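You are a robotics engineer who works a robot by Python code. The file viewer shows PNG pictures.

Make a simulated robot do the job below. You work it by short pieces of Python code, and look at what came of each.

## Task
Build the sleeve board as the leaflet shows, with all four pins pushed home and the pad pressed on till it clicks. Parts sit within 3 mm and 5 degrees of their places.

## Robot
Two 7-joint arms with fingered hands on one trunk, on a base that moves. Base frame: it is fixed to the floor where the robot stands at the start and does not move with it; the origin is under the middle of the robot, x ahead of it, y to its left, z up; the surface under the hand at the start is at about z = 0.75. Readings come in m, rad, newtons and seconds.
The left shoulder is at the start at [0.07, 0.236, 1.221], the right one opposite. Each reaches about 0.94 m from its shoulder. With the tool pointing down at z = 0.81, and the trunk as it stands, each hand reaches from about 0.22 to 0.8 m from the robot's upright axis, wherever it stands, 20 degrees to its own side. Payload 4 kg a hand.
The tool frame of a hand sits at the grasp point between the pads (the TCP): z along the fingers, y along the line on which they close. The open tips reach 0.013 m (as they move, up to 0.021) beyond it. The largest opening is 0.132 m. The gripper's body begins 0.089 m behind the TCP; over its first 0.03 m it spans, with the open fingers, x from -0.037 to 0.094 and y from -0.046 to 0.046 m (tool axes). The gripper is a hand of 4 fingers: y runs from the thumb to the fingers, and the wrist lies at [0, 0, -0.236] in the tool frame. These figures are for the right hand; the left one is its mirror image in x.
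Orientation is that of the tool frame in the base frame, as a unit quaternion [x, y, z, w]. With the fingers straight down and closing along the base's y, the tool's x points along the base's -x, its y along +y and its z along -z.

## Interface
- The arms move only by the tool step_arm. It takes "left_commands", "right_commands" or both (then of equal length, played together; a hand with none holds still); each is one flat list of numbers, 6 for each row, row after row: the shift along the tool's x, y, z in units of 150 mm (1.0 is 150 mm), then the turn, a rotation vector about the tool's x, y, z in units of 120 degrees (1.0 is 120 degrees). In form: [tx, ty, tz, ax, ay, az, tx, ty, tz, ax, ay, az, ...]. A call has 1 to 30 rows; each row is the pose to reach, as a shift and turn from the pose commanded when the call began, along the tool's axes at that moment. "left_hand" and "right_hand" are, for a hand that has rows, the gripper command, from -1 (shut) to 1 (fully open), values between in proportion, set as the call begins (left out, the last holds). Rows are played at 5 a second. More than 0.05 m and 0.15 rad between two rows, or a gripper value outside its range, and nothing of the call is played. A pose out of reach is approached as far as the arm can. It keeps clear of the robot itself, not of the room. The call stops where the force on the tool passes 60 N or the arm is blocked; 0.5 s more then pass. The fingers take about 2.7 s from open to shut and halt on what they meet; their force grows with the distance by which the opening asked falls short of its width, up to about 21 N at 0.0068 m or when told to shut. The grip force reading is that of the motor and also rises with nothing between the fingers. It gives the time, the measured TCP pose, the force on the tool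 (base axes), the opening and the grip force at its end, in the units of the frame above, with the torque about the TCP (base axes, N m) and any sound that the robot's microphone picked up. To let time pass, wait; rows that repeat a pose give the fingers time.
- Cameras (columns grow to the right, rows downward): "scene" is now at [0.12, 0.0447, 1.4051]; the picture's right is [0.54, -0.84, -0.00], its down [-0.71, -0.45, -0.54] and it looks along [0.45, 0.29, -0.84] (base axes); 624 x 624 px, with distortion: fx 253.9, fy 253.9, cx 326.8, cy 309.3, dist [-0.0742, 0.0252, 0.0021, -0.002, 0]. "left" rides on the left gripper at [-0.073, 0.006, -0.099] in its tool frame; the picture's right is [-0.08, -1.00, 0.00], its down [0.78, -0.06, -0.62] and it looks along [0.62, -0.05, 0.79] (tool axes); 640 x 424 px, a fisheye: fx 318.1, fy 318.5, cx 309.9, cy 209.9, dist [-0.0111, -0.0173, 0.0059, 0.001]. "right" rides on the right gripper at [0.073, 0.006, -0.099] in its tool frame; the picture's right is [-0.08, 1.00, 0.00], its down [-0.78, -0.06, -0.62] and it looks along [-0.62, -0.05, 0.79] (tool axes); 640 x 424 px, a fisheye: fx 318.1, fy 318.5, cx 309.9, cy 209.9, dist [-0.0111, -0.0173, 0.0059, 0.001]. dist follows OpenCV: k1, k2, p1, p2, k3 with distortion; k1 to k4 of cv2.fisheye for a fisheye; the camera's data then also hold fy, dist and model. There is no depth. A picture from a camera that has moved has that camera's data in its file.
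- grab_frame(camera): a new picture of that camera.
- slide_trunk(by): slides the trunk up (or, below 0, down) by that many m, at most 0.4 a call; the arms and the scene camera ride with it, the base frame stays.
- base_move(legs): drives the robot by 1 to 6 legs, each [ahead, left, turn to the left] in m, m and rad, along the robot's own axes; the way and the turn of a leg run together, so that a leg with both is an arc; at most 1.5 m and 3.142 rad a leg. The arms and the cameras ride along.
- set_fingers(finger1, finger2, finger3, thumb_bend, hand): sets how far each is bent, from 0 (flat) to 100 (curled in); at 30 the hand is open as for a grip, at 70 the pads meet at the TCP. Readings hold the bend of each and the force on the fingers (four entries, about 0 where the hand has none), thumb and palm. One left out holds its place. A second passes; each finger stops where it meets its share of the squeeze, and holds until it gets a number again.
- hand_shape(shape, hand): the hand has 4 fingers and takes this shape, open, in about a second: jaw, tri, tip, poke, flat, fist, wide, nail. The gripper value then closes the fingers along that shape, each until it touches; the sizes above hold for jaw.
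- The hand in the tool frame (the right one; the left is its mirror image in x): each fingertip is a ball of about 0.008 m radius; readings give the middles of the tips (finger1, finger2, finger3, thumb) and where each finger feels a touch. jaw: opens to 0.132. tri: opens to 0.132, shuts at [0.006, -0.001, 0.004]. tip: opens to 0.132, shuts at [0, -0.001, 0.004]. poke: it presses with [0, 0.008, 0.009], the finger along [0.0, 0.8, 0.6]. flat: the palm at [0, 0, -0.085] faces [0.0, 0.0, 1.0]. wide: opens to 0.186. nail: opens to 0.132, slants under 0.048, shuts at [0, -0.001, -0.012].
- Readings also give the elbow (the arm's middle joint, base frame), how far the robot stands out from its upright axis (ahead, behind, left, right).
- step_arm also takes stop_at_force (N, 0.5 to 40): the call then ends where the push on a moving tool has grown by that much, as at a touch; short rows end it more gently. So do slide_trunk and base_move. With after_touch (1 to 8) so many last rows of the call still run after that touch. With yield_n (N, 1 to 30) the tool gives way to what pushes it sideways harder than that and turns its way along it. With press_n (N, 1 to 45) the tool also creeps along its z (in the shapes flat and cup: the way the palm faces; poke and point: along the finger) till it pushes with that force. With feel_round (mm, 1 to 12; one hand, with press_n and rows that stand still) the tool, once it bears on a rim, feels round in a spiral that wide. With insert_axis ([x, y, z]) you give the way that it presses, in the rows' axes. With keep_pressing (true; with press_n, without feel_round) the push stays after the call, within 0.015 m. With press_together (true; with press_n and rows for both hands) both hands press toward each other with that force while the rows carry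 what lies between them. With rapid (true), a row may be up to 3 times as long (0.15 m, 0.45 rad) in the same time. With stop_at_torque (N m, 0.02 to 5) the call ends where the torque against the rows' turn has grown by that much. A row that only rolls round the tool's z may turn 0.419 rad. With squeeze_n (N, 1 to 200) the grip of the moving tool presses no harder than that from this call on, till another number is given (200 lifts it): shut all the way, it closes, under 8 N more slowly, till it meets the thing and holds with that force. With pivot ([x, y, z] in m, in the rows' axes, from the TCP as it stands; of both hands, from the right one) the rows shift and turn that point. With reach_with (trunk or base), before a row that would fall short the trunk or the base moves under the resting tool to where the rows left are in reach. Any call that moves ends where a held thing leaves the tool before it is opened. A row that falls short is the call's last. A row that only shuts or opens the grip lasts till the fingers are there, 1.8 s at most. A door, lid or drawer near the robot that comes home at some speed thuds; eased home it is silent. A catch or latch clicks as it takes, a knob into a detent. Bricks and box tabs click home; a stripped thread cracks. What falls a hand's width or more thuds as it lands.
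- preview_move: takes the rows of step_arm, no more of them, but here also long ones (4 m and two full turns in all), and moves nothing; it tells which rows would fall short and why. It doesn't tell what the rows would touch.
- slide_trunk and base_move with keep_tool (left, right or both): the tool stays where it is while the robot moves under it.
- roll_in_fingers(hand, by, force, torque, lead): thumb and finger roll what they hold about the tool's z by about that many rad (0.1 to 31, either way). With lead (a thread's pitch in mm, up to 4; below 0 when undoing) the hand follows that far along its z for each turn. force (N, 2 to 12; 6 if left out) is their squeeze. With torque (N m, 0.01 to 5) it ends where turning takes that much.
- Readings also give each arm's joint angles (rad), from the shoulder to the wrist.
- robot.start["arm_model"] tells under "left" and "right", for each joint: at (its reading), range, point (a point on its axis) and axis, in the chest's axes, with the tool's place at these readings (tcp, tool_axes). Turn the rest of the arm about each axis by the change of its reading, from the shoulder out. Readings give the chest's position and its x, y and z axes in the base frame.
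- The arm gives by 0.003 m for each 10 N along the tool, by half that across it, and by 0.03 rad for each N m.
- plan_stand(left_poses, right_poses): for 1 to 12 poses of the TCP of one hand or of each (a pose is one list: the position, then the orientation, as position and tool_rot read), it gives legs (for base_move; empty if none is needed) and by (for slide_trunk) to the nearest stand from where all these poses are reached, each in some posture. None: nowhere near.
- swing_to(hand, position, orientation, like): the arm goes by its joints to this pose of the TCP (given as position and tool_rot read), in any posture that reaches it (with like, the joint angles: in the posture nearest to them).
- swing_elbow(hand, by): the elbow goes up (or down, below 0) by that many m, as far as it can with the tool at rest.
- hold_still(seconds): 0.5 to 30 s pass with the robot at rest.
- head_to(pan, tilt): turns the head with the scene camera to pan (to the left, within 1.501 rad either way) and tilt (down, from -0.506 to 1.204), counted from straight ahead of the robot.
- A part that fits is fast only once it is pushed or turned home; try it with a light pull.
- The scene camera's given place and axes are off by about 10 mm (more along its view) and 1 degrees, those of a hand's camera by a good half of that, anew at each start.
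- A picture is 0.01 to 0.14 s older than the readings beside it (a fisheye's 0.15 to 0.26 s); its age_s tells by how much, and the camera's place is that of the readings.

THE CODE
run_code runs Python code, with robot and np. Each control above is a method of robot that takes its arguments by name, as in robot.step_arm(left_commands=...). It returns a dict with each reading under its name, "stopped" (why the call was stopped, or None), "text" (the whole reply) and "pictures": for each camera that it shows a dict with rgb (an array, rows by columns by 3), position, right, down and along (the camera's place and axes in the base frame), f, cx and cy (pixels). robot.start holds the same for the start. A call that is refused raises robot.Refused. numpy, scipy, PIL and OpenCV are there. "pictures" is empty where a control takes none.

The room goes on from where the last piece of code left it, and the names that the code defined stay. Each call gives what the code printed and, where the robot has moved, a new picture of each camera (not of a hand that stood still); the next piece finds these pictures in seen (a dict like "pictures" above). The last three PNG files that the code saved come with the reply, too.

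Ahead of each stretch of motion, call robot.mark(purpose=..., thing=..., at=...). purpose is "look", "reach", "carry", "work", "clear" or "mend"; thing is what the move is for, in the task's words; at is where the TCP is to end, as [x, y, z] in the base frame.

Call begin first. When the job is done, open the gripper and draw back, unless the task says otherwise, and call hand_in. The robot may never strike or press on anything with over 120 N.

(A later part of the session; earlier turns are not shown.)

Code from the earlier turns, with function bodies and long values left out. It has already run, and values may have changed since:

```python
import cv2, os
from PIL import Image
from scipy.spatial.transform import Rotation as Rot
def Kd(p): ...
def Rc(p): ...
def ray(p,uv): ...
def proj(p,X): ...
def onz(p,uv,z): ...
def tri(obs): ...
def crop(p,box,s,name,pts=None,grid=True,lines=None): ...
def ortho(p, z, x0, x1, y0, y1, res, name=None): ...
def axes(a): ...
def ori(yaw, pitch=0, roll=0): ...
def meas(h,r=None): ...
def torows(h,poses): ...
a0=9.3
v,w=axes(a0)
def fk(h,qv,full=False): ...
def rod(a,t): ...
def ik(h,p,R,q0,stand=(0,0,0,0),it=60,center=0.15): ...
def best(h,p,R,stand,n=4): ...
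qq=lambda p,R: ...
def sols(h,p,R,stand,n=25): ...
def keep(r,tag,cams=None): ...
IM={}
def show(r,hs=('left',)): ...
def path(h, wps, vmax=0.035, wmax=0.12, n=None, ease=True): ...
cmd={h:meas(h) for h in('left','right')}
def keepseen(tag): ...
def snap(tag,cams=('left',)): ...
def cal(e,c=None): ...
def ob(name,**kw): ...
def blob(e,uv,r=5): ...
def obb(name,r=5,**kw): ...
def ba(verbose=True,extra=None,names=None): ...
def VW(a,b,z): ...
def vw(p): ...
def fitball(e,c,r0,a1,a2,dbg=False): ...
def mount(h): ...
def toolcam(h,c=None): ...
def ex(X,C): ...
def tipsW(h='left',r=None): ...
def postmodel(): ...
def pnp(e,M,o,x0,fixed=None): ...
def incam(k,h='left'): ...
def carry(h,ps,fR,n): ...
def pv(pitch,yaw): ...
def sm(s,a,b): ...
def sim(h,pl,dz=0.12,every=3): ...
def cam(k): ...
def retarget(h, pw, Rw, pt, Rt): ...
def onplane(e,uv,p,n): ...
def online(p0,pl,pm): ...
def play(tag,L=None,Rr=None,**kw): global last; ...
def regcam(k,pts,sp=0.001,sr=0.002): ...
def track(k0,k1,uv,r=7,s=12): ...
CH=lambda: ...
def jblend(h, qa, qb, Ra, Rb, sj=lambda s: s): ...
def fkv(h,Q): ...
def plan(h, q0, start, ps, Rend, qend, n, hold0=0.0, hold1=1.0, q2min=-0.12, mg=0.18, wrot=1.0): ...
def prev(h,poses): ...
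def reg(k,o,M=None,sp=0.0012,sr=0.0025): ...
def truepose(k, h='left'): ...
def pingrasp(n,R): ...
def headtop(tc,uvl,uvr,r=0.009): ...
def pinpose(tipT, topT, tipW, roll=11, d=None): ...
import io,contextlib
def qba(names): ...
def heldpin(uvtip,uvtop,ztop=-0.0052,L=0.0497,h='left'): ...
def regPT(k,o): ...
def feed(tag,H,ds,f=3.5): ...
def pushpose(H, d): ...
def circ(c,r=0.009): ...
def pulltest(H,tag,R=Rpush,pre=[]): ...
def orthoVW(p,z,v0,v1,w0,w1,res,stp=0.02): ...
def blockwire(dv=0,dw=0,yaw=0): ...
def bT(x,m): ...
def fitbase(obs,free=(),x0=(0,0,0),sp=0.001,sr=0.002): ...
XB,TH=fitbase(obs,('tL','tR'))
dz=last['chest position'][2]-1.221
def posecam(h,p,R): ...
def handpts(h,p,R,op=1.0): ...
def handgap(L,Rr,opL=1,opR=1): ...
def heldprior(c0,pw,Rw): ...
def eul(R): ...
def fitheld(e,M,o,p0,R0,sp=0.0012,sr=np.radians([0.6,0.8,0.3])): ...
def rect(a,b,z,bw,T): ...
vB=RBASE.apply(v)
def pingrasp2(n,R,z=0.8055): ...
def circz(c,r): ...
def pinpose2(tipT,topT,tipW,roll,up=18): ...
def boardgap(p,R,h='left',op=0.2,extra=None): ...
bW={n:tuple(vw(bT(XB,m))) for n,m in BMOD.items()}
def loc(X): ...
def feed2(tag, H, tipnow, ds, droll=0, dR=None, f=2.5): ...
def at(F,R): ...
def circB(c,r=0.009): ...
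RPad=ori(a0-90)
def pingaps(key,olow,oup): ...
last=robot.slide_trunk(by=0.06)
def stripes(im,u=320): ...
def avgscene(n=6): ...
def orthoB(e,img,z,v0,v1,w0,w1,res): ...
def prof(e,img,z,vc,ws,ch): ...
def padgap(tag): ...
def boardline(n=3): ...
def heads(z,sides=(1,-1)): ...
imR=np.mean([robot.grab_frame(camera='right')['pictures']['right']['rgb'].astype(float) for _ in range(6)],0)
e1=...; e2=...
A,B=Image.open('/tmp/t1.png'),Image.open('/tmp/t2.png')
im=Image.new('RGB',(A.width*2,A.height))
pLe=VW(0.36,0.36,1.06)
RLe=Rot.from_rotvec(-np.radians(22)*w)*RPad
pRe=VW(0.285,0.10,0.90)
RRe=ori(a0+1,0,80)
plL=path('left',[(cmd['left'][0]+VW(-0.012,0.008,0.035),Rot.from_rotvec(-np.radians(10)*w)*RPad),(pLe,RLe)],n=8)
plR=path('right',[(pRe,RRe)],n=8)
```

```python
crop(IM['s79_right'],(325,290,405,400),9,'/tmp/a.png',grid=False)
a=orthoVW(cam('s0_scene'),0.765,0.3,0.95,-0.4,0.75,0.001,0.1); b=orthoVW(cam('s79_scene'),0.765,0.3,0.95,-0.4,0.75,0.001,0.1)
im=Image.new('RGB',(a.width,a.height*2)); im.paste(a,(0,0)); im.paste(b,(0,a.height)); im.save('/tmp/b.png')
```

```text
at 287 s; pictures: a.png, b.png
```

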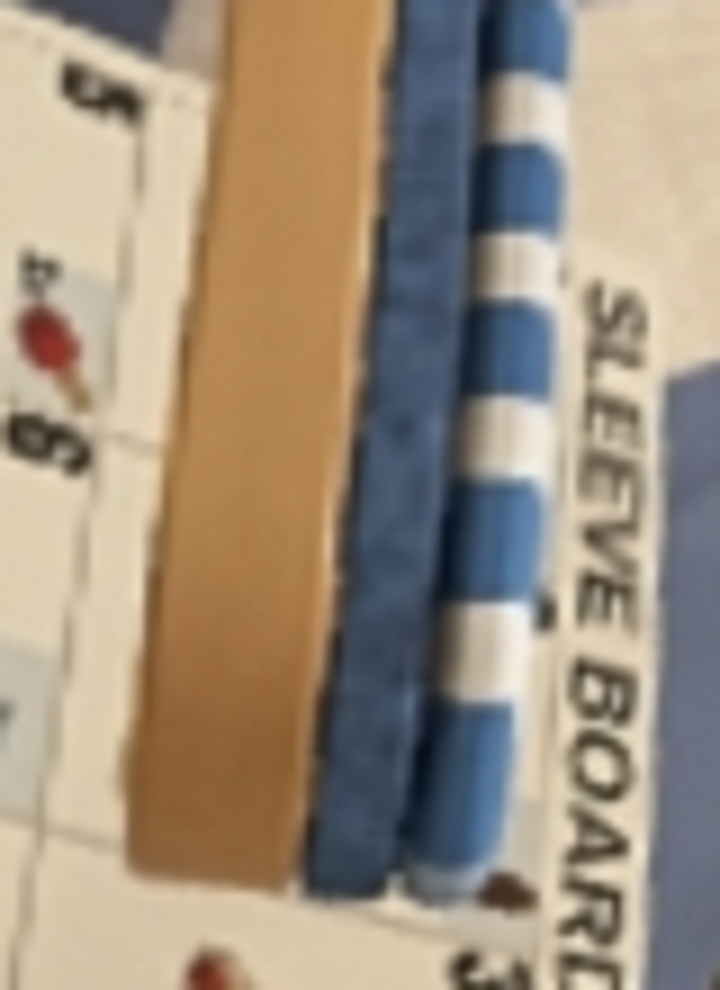

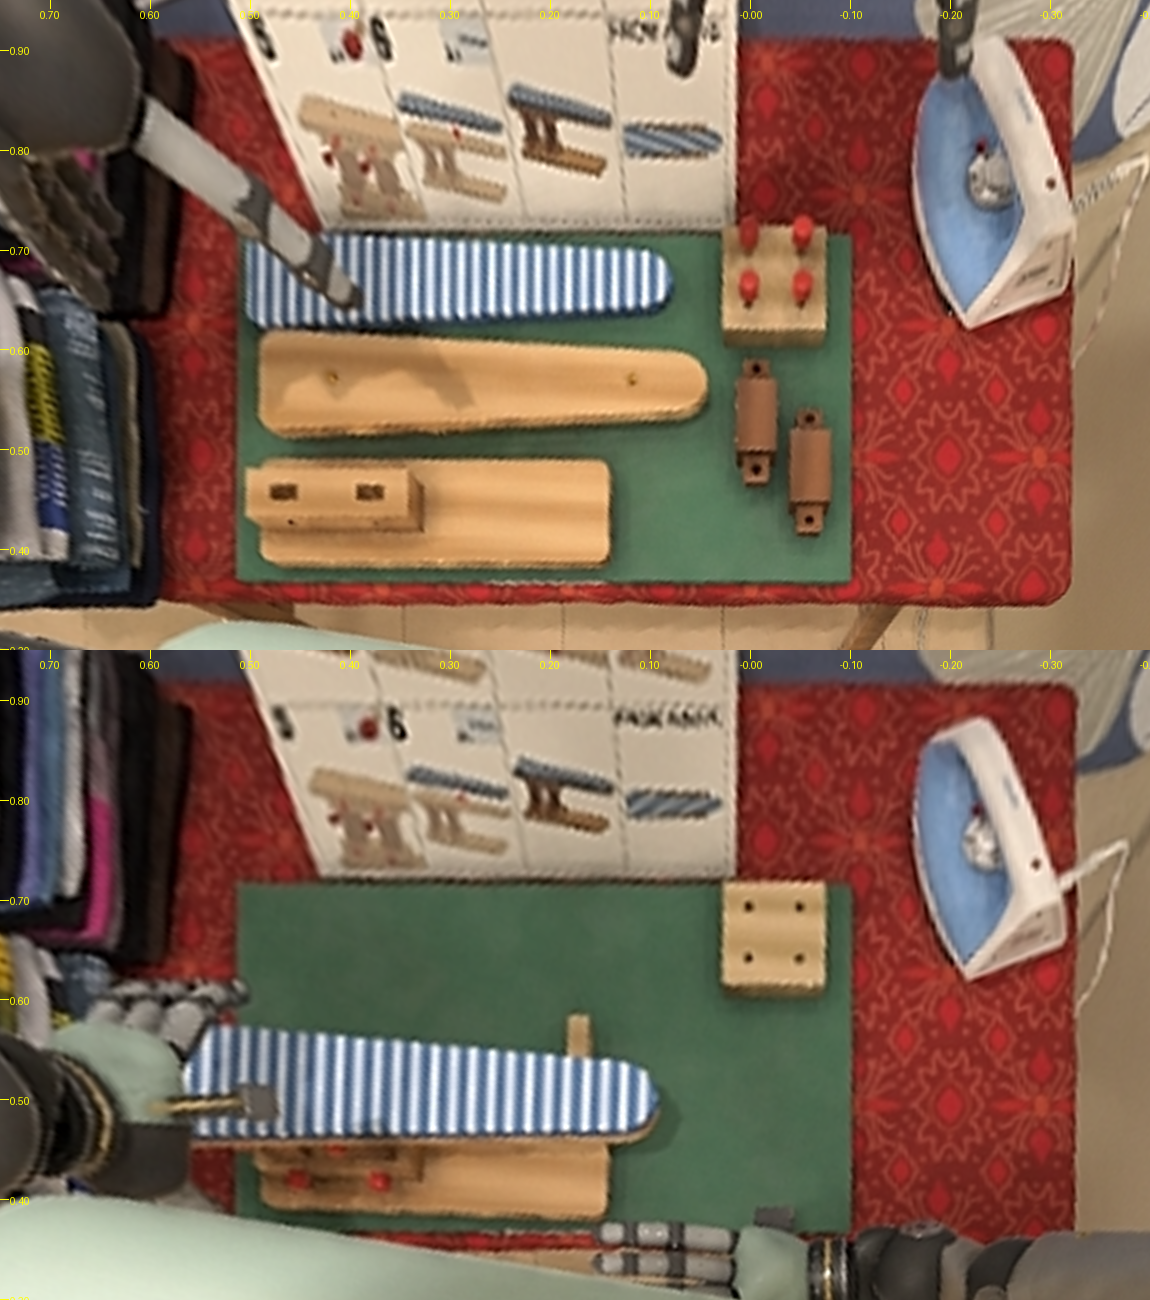

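Request:
hand_in()

```text
Handed in.
```

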